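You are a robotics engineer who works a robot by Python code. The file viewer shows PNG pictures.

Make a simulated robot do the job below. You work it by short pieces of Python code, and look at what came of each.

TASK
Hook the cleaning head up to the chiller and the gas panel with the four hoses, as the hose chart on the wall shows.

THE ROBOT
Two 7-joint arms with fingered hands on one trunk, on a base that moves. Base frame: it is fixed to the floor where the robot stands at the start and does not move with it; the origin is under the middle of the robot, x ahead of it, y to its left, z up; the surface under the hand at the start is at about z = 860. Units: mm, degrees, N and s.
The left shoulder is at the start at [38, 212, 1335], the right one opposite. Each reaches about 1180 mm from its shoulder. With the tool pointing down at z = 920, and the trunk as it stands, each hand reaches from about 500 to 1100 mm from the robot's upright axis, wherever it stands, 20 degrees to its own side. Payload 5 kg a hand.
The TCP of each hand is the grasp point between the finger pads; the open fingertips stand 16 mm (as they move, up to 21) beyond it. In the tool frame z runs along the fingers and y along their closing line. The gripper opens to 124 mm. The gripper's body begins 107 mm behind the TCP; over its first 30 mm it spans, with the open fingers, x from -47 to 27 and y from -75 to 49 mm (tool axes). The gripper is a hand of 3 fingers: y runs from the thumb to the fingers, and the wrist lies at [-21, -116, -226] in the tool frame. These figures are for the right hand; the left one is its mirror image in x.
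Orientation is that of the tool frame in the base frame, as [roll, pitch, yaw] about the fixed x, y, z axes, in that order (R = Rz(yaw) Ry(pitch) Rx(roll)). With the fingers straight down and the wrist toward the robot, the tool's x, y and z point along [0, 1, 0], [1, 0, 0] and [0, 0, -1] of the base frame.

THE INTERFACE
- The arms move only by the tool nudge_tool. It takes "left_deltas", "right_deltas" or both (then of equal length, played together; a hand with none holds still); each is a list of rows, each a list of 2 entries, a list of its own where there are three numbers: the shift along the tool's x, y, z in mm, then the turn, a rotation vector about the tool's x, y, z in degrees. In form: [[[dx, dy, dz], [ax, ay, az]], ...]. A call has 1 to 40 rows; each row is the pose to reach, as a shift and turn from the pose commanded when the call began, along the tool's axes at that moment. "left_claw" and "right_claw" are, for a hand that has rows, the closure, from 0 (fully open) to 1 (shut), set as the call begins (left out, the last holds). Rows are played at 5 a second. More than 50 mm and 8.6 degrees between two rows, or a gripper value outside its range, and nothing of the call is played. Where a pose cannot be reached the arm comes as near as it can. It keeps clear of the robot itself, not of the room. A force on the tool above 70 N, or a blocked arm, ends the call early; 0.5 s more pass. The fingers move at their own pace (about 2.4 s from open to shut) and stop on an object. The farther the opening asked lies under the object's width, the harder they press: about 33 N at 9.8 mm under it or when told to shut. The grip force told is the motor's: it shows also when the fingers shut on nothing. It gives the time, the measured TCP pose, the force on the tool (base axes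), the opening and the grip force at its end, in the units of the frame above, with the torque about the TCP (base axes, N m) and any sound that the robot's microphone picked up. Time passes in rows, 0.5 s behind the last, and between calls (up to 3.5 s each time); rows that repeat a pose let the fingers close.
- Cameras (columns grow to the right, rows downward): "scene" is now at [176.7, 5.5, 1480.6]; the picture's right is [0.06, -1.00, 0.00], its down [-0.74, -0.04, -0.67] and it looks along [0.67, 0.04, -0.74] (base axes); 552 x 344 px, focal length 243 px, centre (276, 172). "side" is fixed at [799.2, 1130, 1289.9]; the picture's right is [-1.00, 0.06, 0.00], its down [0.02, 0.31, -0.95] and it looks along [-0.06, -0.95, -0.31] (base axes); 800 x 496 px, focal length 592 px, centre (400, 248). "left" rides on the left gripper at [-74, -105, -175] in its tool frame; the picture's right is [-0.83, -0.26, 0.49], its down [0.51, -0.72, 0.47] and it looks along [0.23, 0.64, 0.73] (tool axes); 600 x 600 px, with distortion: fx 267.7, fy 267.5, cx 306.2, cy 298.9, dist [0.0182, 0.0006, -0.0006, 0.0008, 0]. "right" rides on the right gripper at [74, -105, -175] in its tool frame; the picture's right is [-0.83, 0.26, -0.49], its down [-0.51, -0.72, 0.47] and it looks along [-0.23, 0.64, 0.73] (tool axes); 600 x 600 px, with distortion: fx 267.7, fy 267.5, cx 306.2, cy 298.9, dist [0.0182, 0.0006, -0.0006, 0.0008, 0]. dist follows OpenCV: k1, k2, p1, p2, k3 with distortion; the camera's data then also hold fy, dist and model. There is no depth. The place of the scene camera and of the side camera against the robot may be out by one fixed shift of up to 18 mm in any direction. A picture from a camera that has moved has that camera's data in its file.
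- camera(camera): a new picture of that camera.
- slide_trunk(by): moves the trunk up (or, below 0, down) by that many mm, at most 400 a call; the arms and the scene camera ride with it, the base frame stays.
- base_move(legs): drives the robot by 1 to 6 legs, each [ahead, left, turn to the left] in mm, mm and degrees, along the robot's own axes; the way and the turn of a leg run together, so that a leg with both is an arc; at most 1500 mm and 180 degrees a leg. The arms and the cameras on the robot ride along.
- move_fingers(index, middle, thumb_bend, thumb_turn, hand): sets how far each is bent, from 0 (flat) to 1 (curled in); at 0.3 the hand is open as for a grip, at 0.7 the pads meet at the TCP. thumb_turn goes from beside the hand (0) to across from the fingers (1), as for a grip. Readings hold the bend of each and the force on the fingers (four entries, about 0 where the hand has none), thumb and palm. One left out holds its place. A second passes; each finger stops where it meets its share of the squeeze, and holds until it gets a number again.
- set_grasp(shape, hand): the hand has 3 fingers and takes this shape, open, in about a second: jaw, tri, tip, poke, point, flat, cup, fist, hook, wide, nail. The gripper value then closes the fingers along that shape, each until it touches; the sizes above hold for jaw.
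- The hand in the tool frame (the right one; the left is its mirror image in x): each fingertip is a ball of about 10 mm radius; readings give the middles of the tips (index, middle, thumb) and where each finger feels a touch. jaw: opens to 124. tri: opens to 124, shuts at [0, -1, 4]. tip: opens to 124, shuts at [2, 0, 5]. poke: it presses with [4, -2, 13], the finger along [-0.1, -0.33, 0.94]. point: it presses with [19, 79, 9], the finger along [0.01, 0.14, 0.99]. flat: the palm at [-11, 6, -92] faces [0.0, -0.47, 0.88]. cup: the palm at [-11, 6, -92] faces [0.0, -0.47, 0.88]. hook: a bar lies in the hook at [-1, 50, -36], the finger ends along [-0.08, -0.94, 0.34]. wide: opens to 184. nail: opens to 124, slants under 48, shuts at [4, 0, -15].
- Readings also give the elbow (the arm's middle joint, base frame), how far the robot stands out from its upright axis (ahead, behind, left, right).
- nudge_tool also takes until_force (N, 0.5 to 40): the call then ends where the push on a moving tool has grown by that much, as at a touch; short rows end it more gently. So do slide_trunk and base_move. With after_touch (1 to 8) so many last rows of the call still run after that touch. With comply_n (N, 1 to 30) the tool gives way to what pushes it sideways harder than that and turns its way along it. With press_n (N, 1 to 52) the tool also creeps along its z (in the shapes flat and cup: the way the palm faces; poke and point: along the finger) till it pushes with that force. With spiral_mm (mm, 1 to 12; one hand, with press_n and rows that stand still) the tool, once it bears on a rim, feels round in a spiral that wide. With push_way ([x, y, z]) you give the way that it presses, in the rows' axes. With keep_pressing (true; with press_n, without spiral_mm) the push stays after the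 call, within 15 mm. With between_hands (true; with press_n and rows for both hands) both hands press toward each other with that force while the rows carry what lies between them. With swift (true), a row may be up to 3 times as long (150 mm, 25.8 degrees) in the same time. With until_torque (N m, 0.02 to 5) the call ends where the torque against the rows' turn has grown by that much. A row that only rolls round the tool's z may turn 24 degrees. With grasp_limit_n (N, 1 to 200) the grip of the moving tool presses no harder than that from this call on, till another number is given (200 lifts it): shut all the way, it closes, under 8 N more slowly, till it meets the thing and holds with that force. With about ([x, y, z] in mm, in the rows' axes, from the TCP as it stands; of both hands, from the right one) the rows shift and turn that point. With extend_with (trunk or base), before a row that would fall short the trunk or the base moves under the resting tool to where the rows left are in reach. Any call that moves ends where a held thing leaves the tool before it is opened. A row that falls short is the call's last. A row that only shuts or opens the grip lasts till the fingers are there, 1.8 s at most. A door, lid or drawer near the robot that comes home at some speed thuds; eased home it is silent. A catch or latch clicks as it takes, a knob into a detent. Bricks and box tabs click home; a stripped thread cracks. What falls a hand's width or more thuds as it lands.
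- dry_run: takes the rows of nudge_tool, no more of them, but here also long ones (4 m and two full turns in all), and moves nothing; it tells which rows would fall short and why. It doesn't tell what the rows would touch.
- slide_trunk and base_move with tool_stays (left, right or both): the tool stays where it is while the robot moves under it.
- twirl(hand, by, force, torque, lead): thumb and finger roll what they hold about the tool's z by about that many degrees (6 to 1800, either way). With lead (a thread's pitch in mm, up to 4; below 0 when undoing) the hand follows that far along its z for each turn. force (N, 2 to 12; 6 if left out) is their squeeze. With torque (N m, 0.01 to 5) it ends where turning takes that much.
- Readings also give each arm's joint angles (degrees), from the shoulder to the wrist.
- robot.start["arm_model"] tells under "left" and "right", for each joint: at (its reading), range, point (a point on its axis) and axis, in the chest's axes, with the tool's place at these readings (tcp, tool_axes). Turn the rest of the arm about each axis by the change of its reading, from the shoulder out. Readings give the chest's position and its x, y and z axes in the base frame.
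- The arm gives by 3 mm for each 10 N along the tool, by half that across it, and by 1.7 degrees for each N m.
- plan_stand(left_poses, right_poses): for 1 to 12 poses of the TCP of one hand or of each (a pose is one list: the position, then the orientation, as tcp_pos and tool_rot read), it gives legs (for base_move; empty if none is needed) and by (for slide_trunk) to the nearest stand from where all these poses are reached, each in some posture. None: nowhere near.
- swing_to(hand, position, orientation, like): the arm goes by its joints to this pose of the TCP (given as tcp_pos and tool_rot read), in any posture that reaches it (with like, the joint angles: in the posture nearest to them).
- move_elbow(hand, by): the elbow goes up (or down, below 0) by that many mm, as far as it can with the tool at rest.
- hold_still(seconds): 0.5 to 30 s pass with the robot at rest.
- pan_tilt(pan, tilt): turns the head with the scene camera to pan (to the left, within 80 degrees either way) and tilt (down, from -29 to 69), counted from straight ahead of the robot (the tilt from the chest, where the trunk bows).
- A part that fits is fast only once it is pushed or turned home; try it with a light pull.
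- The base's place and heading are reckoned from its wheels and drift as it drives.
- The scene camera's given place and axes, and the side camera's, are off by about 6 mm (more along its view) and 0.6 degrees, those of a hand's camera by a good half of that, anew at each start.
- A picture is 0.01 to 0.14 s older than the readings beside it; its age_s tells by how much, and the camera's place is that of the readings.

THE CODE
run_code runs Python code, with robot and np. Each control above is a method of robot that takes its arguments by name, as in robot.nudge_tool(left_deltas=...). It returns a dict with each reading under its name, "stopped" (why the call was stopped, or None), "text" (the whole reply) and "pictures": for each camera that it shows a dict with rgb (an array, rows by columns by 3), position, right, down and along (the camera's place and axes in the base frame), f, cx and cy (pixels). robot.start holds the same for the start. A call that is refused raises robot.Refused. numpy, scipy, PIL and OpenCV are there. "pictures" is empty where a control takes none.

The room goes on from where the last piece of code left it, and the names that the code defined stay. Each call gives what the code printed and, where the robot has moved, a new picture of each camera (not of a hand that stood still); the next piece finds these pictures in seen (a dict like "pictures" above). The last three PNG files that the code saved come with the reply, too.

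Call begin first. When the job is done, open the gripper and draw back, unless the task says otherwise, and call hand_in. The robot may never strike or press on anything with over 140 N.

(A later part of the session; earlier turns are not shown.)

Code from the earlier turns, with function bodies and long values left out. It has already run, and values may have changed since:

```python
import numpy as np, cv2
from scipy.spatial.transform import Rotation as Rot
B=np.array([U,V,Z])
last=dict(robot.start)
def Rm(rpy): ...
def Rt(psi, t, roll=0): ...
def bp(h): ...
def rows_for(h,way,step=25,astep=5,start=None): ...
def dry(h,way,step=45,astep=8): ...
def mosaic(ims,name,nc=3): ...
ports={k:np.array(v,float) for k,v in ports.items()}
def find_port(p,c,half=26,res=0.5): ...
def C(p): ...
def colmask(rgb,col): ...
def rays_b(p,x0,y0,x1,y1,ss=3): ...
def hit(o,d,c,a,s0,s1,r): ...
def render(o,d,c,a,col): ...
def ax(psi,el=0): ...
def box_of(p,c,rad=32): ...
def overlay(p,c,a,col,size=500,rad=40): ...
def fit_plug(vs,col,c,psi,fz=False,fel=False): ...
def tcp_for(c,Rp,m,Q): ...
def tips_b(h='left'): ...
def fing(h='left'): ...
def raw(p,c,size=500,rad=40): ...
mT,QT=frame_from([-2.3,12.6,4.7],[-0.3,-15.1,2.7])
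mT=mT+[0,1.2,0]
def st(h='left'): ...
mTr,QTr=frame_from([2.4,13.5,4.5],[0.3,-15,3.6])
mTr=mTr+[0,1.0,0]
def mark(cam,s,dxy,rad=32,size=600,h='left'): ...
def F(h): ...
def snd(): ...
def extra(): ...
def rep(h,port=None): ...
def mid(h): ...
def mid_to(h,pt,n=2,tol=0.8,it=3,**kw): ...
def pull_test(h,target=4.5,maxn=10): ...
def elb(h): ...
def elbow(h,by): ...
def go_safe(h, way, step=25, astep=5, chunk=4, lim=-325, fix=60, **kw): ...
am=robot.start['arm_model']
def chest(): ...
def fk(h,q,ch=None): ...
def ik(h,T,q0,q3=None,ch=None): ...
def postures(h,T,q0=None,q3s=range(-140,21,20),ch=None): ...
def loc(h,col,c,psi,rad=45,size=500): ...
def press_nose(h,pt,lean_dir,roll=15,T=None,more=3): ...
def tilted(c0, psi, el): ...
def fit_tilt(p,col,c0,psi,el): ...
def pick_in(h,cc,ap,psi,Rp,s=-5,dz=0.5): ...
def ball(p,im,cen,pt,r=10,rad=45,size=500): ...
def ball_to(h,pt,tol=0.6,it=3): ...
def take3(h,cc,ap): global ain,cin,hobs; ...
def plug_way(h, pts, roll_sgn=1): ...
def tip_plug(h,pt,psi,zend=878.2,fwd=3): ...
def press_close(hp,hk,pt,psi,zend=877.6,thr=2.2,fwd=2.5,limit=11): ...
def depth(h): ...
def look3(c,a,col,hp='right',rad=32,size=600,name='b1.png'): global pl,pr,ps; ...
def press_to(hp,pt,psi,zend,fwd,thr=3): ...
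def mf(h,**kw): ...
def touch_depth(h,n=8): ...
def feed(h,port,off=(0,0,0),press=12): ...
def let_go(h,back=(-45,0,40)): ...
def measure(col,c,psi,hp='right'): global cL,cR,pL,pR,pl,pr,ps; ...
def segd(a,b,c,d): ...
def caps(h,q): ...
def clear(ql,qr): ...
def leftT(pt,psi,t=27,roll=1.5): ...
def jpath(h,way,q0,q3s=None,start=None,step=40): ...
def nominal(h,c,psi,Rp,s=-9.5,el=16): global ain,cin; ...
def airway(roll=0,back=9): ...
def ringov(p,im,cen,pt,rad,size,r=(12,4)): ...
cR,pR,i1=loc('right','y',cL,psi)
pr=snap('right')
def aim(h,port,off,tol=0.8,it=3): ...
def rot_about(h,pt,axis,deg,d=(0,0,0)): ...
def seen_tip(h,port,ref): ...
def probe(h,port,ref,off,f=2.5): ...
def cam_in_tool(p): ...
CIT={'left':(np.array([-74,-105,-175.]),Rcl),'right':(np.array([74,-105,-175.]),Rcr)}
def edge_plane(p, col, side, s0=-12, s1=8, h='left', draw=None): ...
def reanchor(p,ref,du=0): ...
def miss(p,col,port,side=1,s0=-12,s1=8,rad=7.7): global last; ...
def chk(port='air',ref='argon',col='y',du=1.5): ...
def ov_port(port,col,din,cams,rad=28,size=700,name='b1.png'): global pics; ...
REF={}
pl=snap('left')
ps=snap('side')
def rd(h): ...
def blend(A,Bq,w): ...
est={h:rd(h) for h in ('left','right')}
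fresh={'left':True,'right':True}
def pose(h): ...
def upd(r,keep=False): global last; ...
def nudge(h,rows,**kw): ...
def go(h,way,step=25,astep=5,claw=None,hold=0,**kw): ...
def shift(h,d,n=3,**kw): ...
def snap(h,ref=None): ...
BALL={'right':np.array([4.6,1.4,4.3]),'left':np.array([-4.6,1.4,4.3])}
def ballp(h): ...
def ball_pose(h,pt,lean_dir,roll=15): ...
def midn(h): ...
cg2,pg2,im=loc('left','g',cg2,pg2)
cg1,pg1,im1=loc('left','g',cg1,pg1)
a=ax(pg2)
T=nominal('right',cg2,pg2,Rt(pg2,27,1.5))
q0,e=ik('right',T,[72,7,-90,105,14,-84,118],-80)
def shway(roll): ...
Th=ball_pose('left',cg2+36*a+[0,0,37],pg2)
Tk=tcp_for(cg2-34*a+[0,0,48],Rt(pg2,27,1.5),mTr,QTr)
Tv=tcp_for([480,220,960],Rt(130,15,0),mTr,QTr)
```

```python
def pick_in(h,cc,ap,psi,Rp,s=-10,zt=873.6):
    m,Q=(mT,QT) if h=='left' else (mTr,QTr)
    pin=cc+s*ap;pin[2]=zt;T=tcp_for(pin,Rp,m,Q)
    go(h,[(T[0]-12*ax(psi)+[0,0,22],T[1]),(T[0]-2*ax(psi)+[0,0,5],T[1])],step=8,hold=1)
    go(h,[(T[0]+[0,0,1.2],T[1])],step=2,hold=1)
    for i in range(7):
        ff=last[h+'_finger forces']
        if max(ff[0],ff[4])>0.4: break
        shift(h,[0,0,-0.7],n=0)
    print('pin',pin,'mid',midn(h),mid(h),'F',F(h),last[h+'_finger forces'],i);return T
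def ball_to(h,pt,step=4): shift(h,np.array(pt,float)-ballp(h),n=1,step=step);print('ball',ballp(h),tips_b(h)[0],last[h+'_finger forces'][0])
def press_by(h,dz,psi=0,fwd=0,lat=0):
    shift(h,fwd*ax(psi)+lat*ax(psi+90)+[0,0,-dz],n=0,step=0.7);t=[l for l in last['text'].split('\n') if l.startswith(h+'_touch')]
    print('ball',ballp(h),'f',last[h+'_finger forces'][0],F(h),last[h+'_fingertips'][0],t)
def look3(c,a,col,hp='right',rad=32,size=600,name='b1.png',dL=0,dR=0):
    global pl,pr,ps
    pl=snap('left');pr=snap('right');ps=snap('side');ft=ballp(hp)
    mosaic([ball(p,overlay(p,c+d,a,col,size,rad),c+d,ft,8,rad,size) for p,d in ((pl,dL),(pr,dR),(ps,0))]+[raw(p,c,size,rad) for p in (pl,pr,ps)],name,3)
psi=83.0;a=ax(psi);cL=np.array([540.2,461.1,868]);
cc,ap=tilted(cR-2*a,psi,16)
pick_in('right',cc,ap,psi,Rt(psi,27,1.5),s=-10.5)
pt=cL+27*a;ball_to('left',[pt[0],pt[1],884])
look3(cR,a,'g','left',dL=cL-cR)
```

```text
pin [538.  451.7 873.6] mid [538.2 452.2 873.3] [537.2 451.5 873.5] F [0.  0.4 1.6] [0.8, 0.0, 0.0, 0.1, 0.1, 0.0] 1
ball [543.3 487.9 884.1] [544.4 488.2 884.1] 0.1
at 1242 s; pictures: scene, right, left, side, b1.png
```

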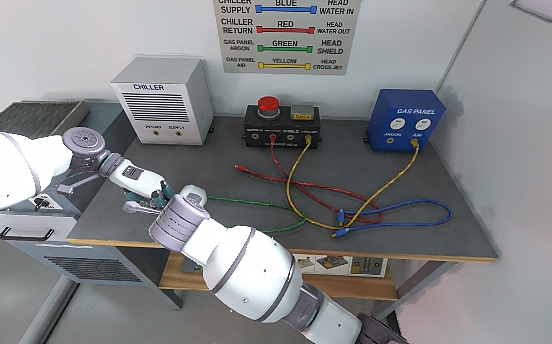

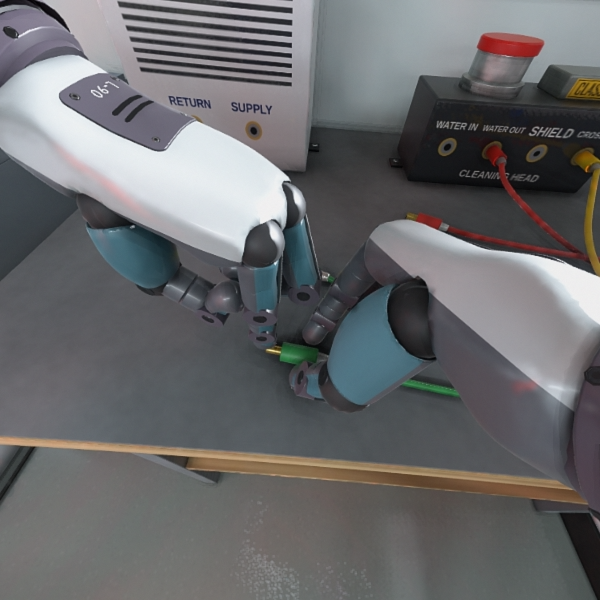

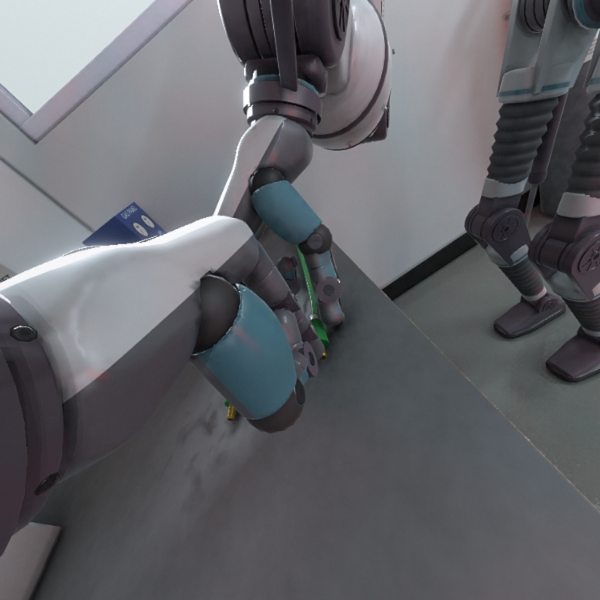

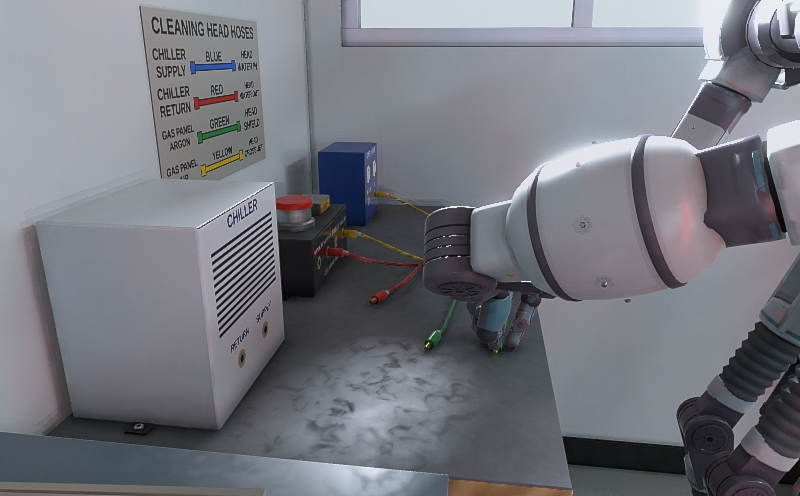

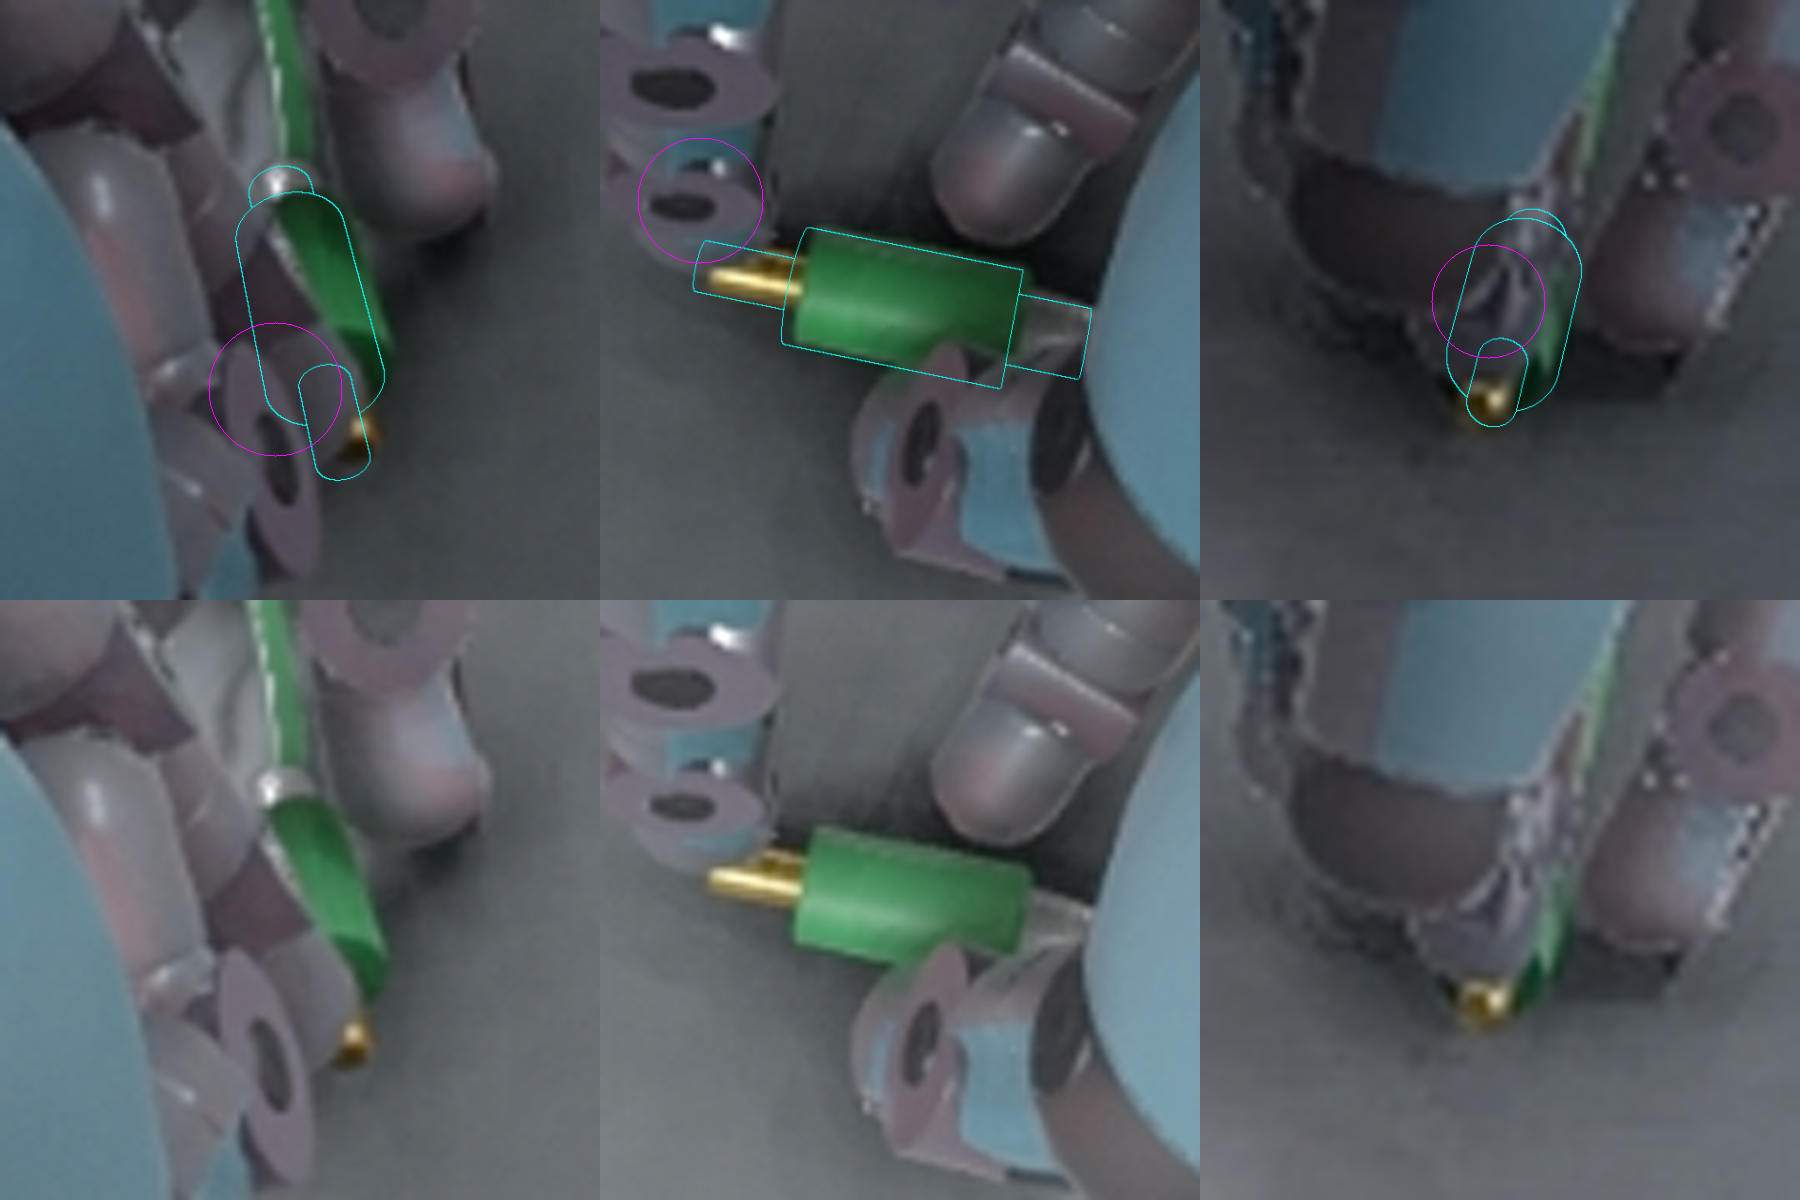

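```python
cR=cR-1.2*a
press_by('left',4.0,psi,fwd=-0.5,lat=0.4)
look3(*tilted(cR,psi,12),'g','left',dL=cL-cR)
print(fit_tilt(pr,'g',cR,psi,12)[2:])
```

```text
ball [543.3 487.9 879.5] f 0.0 [ 1.   0.3 -0.1] [-3.5, 1.0, 4.2] []
(np.float64(81.73665208079771), np.float64(0.10298778648242406))
at 1244 s; pictures: scene, left, side, b1.png
```

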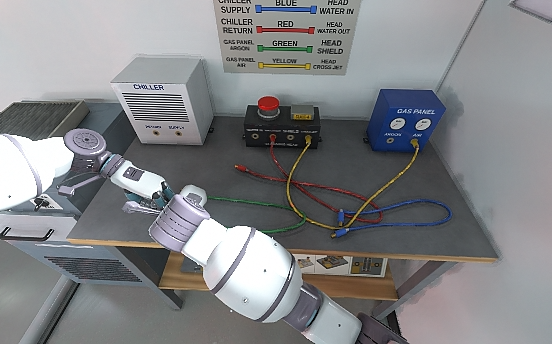

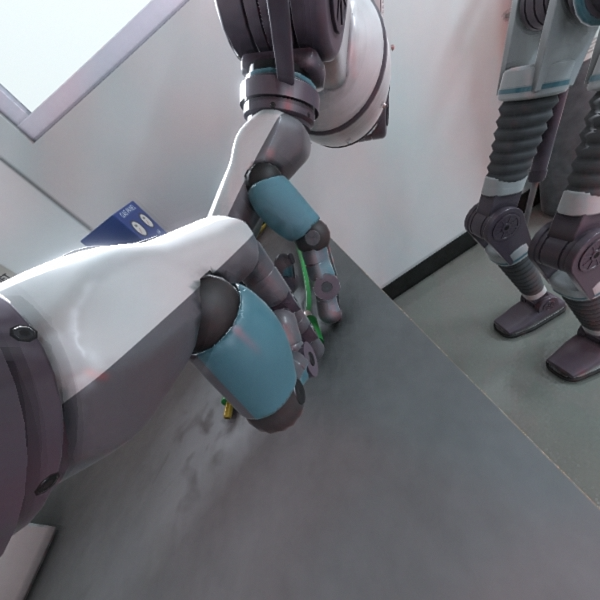

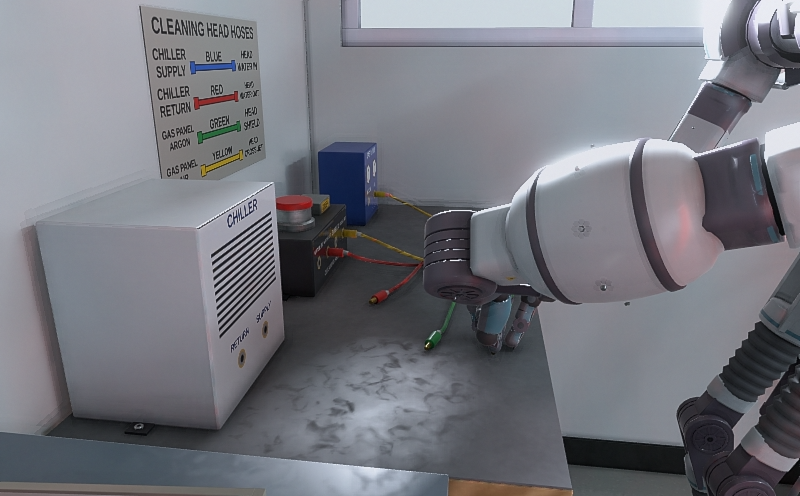

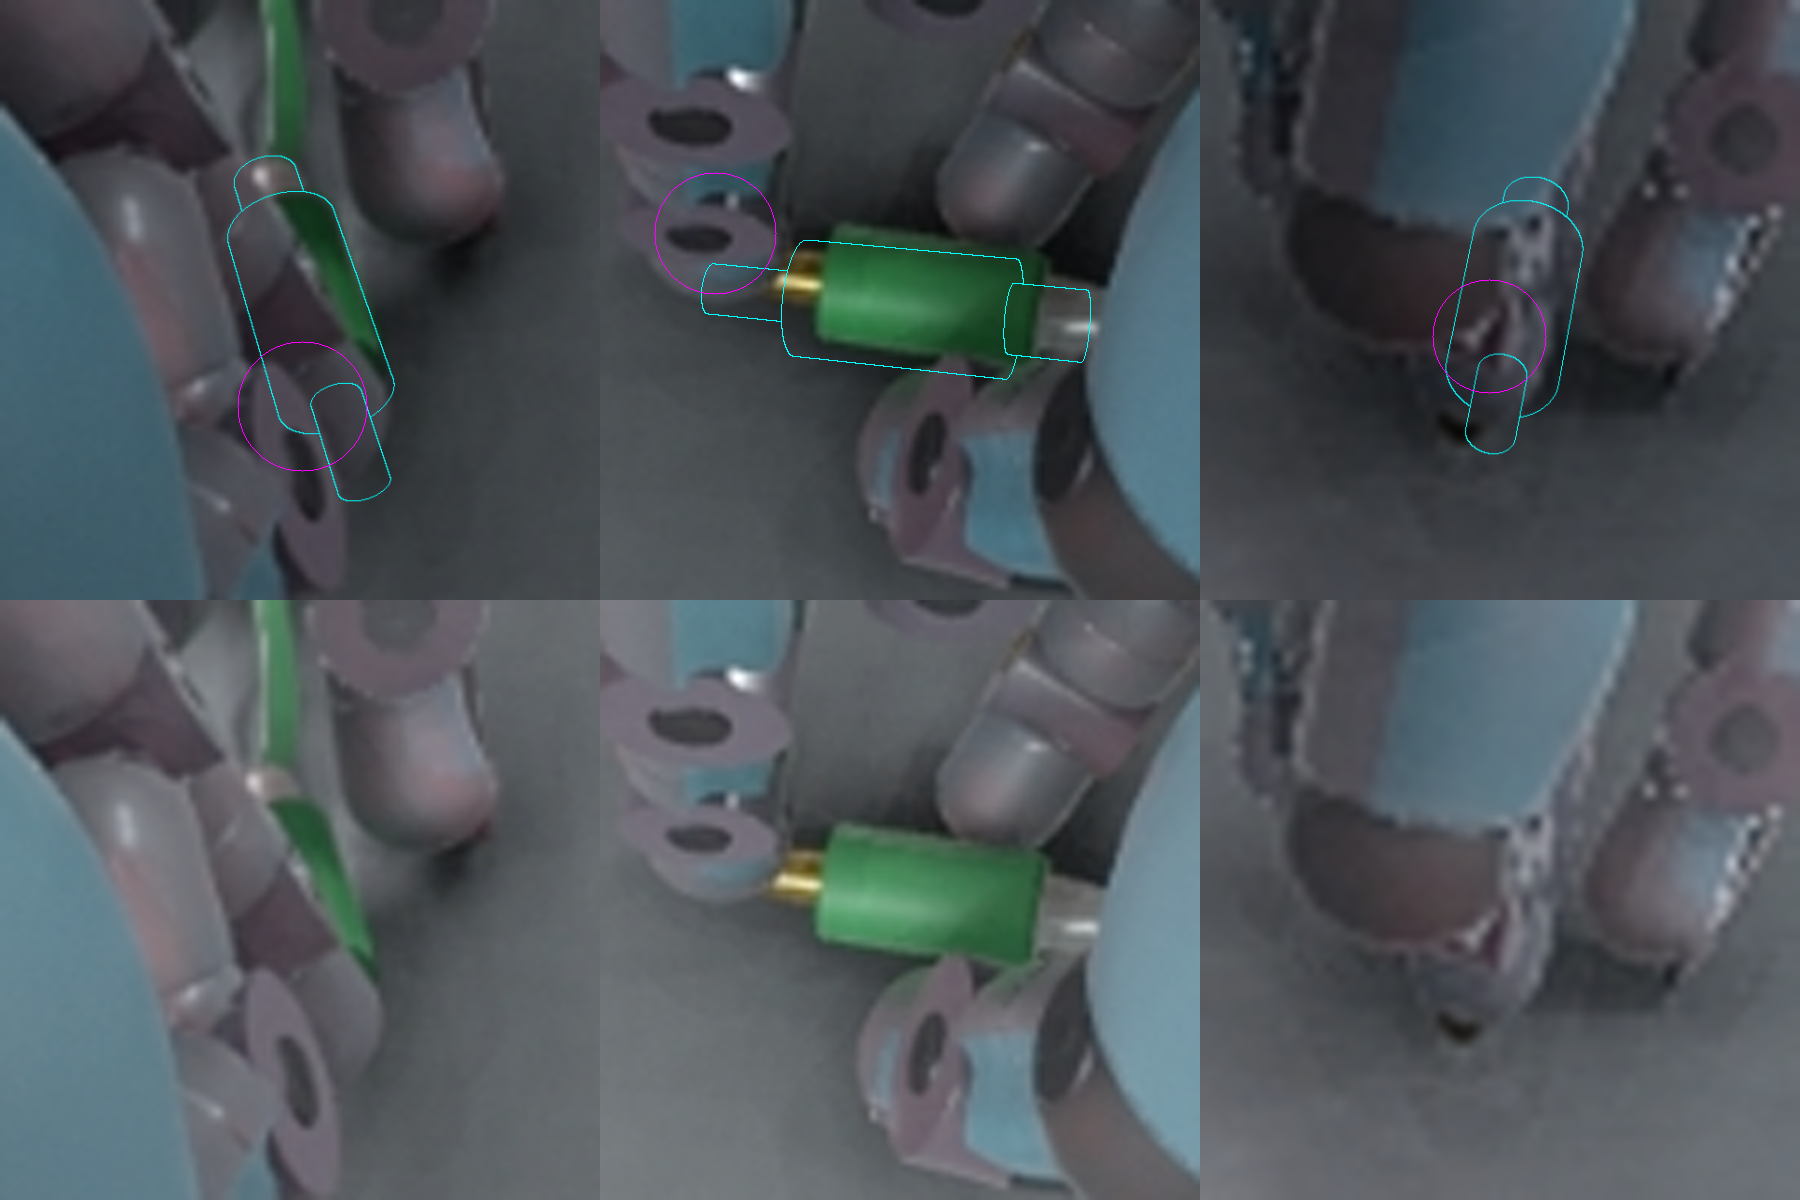

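```python
shift('left',[0,0,7],n=1,step=4)
pr=snap('right');c2,p2,_,rms=fit_plug([pr],'g',cR-3*a,81);print(c2,p2,rms)
look3(c2,ax(p2),'g','left',dL=cL-cR)
```

```text
[542.5 458.4 868. ] 88.44396806383726 0.09739340693923208
at 1245 s; pictures: scene, left, side, b1.png
```

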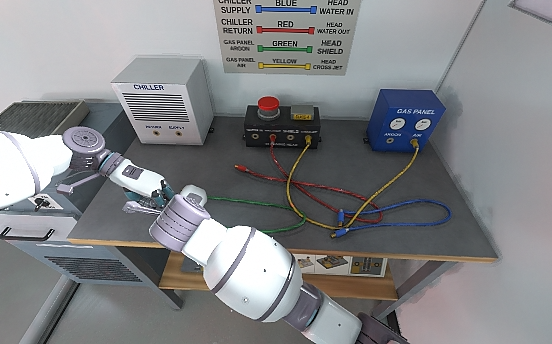

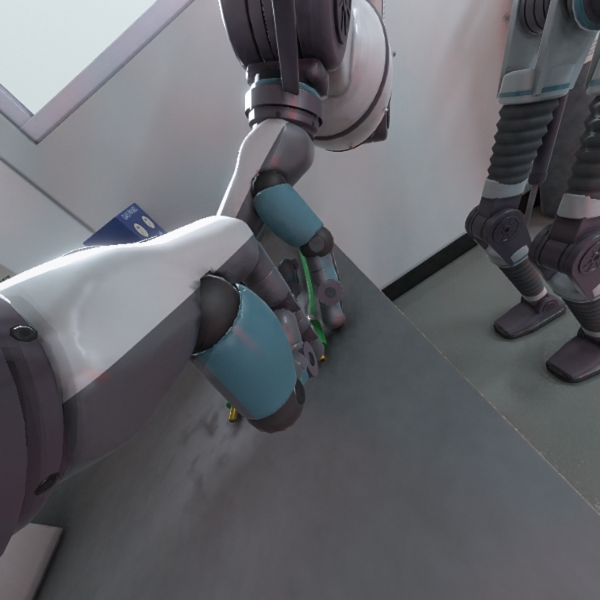

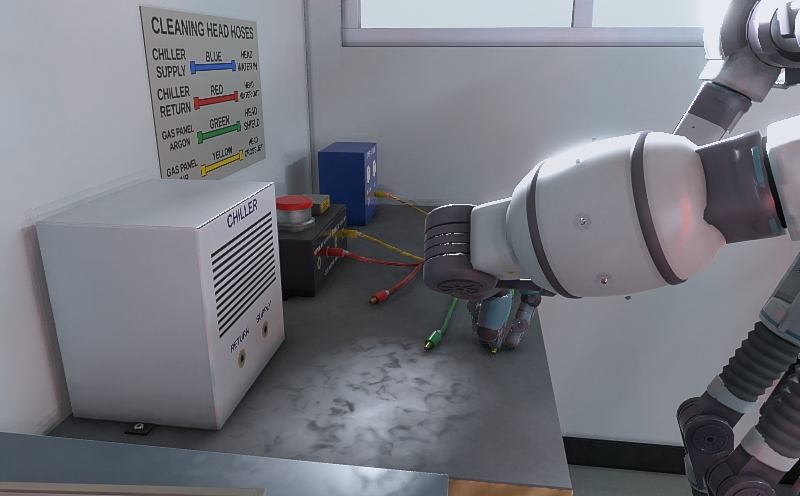

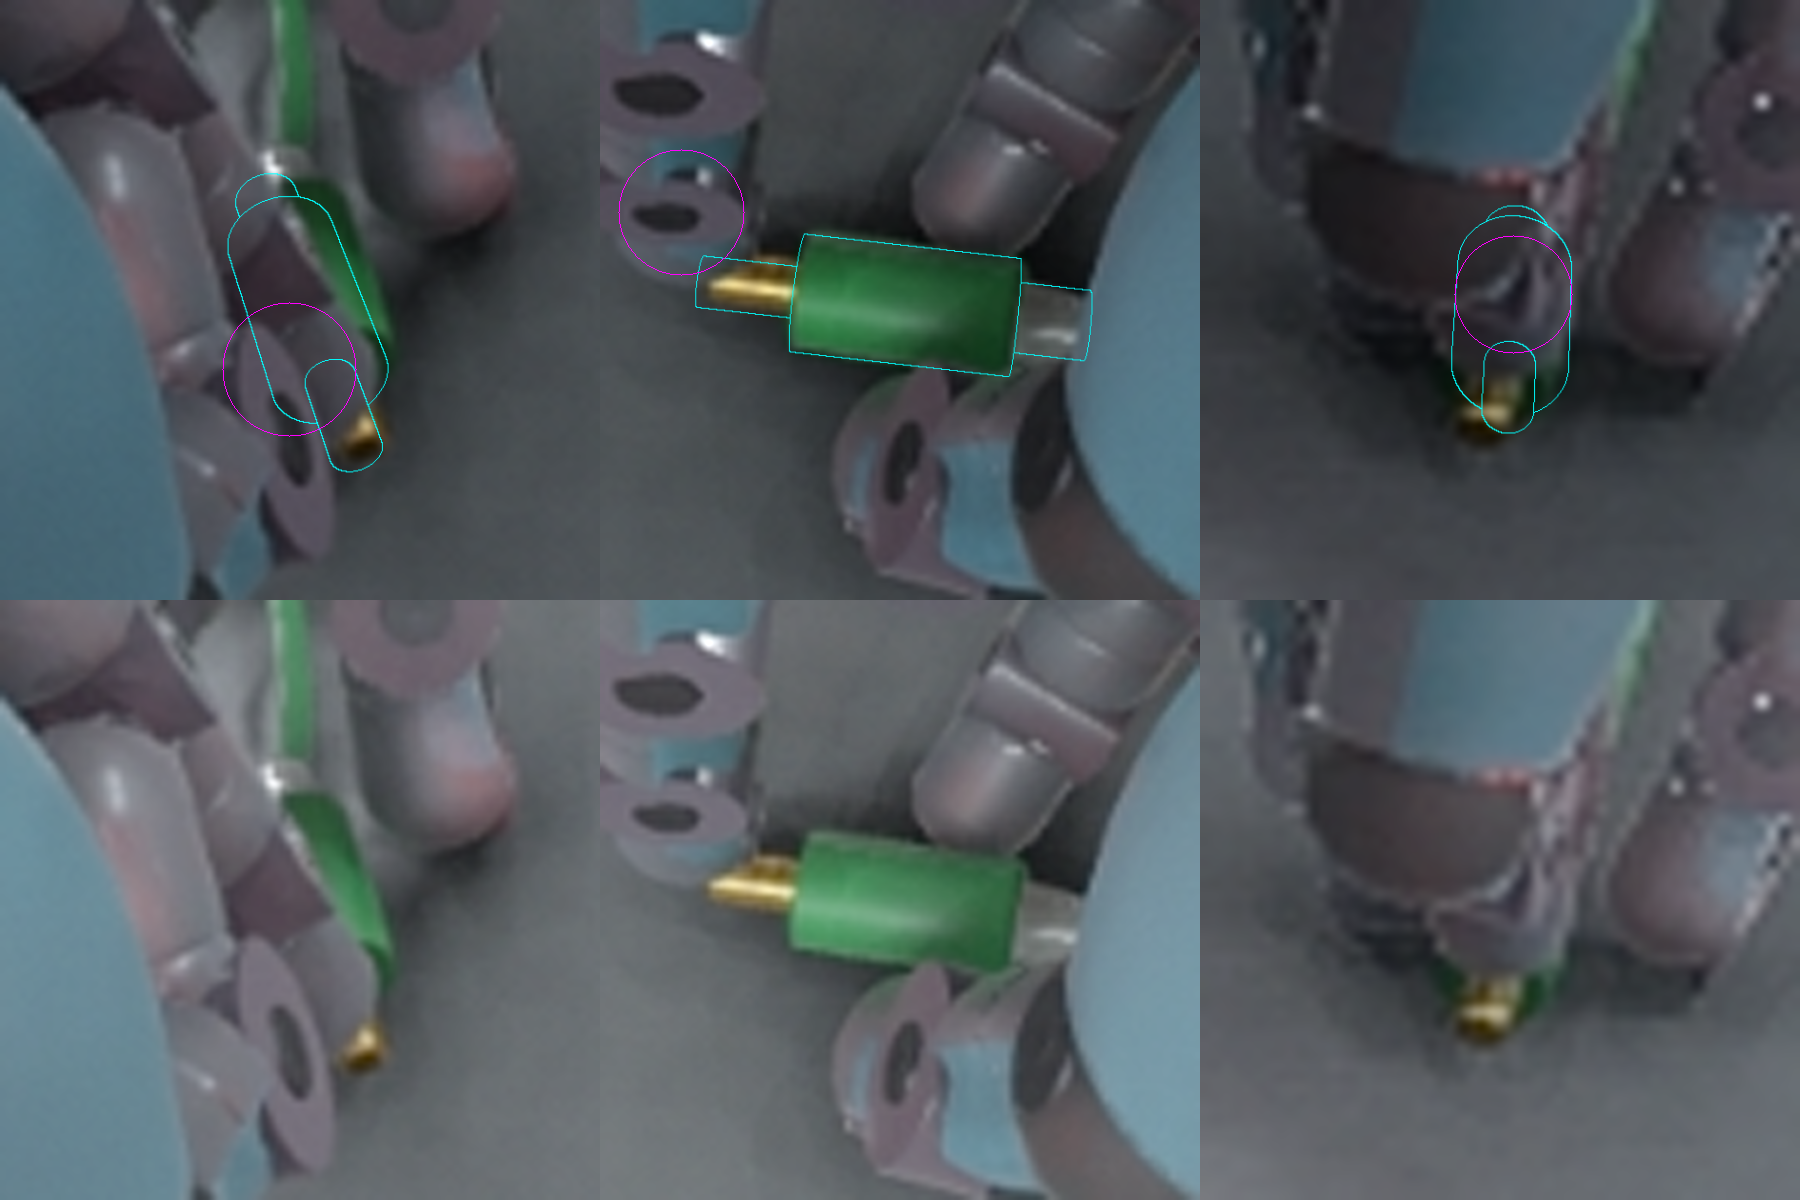

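```python
psi=86.0;a=ax(psi);cR=c2.copy()
shift('right',[0,0,1],n=0);shift('right',[2.9,-2.6,0],n=0,step=2);shift('right',[0,0,-0.9],n=0);print(midn('right'),last['right_finger forces'])
shift('left',[2.0,-4.6,-2.5],n=0,step=2)
press_by('left',2.5,psi)
look3(*tilted(cR,psi,6),'g','left')
```

```text
[541.1 449.6 873.2] [1.9, 0.1, 0.1, 0.0, 0.2, 0.0]
ball [545.3 483.5 881.3] f 0.1 [-0.2 -0.5 -0.3] [-3.5, 1.0, 4.2] []
at 1249 s; pictures: scene, right, left, side, b1.png
```

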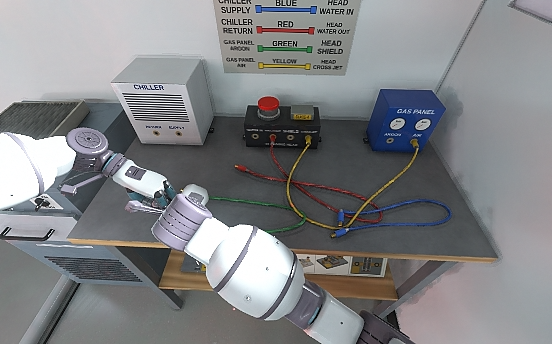

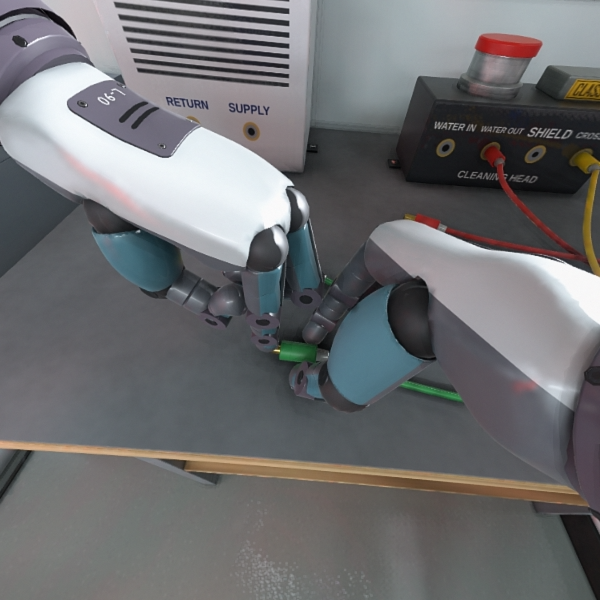

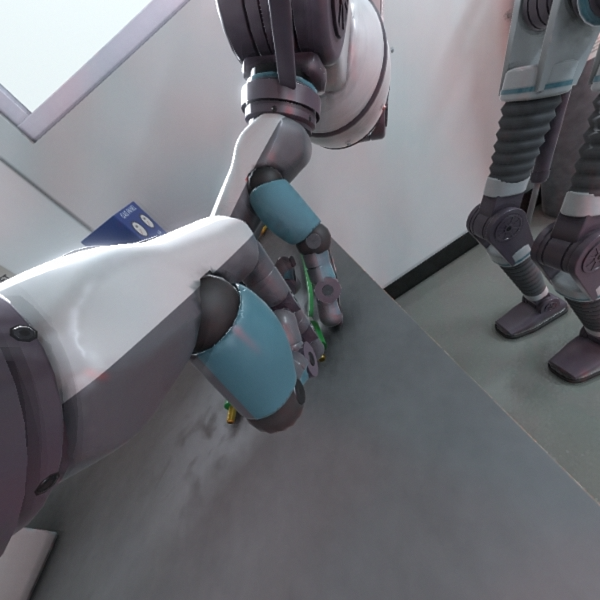

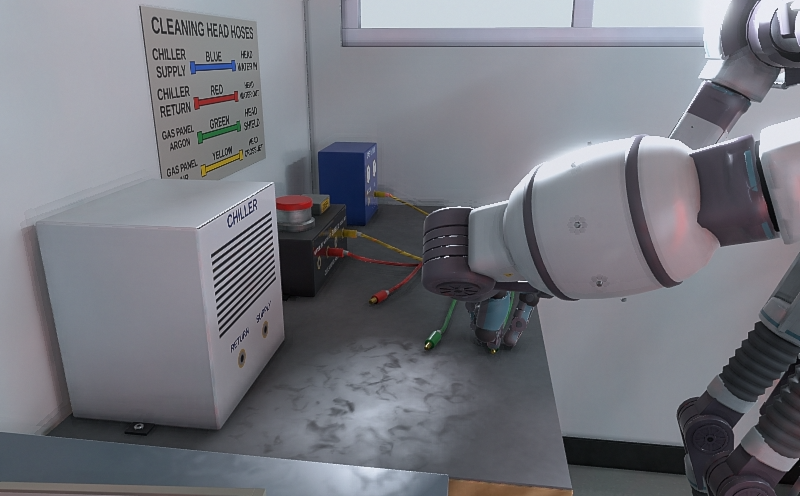

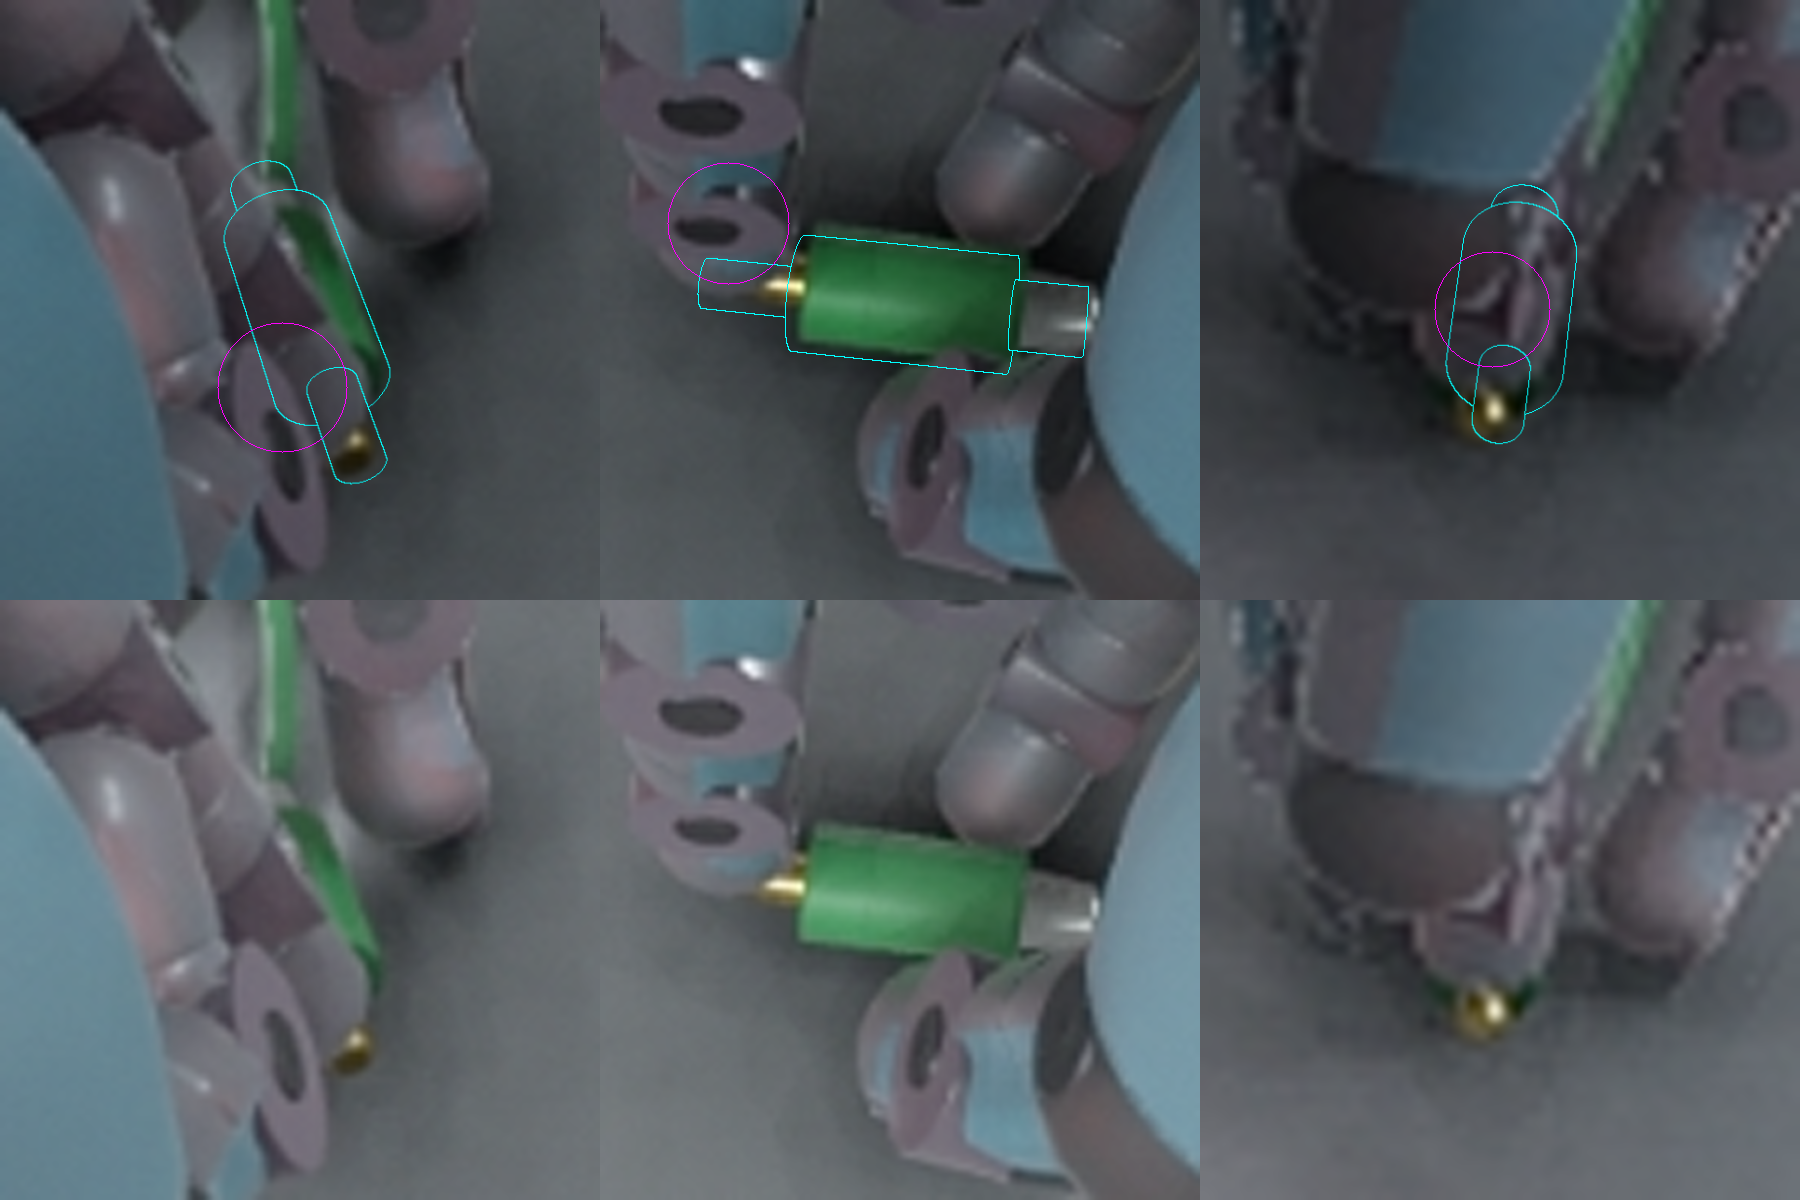

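```python
press_by('left',2.1,psi,fwd=1.0,lat=-0.6);print(last['right_finger forces'])
look3(*tilted(cR+[0.8,0,0],psi,10),'g','left')
```

```text
ball [546.5 484.3 879.3] f 2.3 [0.9 0.6 3. ] [-3.5, 1.0, 4.2] ['left_touch: [[-5.2, 4.5, 14.9], -, -]']
[2.6, 0.0, 0.1, 0.1, 0.2, 0.0]
at 1250 s; pictures: scene, side, b1.png
```

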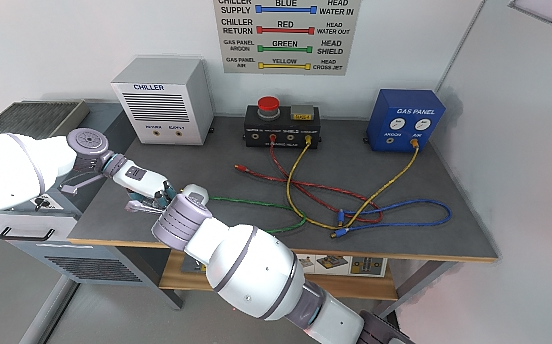

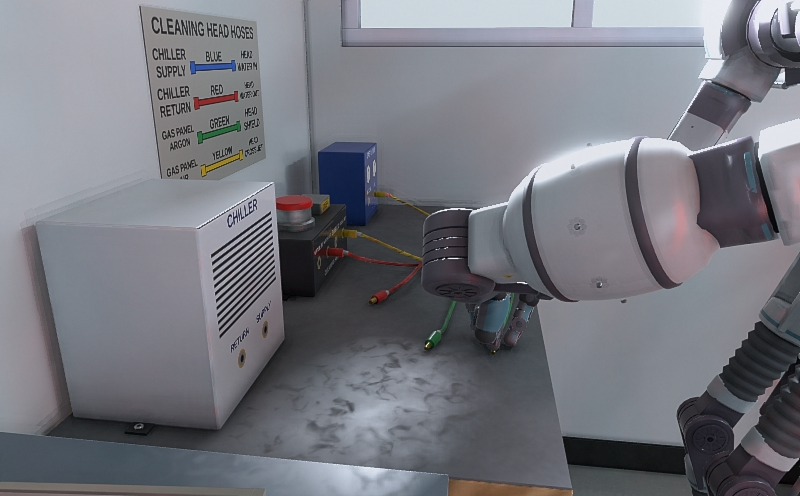

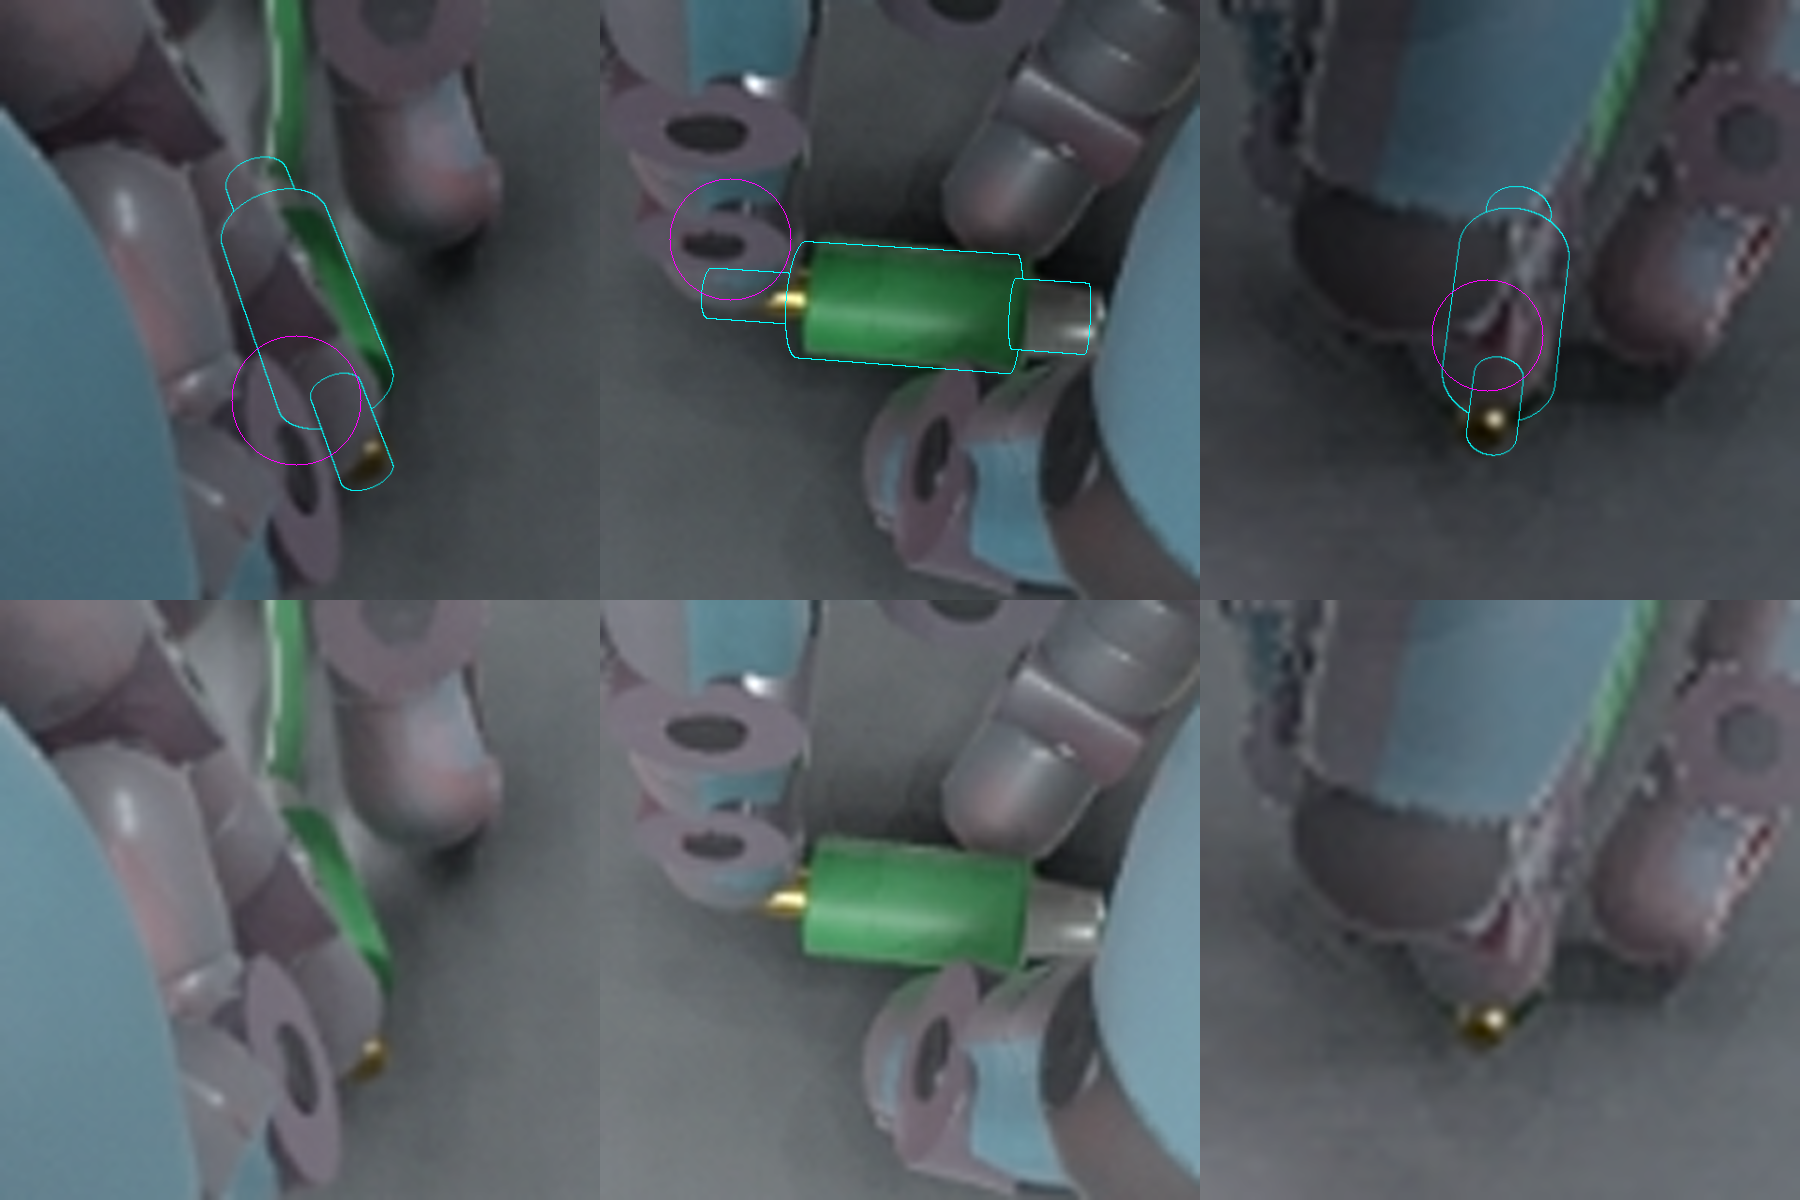

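```python
def fit_full(p,col,c0,psi,el,smin=-14,smax=16):
    c0=np.array(c0,float);cc,ap=tilted(c0,psi,el);q=C(p);bx=box_of(q,cc);o,d=rays_b(q,*bx,4);m=colmask(q['rgb'][bx[1]:bx[3],bx[0]:bx[2]],col)
    w=np.isfinite(hit(o,d,cc,ap,smin-5,smax+4,12))[2::4,2::4]
    def f(x):
        cc,ap=tilted(c0+[x[0],x[1],0],psi+3*x[2],el+3*x[3]);lab=render(o,d,cc,ap,col);k=(lab==1).astype(np.float32)
        k=cv2.GaussianBlur(cv2.resize(k,m.shape[::-1],interpolation=cv2.INTER_AREA),(0,0),0.6);return (k-m)[w]
    x=np.zeros(4)
    for _ in range(14):
        J=np.array([(f(x+e)-f(x-e))/0.8 for e in np.eye(4)*0.4]).T;r=f(x);W_=1/(1+(r/0.4)**2)
        dx=-np.linalg.solve((J.T*W_)@J+1e-2*np.eye(4),(J.T*W_)@r);x+=np.clip(dx,-2,2)
        if abs(dx).max()<0.02:break
    c1=c0+[x[0],x[1],0];print('fit c0',c1,'psi %.1f el %.1f rms %.3f'%(psi+3*x[2],el+3*x[3],f(x).std()));return c1,psi+3*x[2],el+3*x[3]
for e0 in (3,12): c1,p1,e1=fit_full(pr,'g',cR+[0.8,-1,0],psi,e0)
cc,ap=tilted(c1,p1,e1);t=tips_b('right')
for k in (0,2): v=t[k]-cc;print('tip',k,'s %.1f dist %.1f dz %.1f'%(v@ap,np.linalg.norm(v-ap*(v@ap)),(v-ap*(v@ap))[2]))
mosaic([overlay(p,cc,ap,'g',700,26) for p in (pr,ps)],'b1.png',2)
```

```text
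fit c0 [543.3 456.2 868. ] psi 85.8 el 9.5 rms 0.135
fit c0 [543.3 456.2 868. ] psi 85.8 el 9.6 rms 0.131
tip 0 s -10.3 dist 18.8 dz 0.7
tip 2 s -8.2 dist 22.7 dz 2.5
at 1250 s; pictures: b1.png
```

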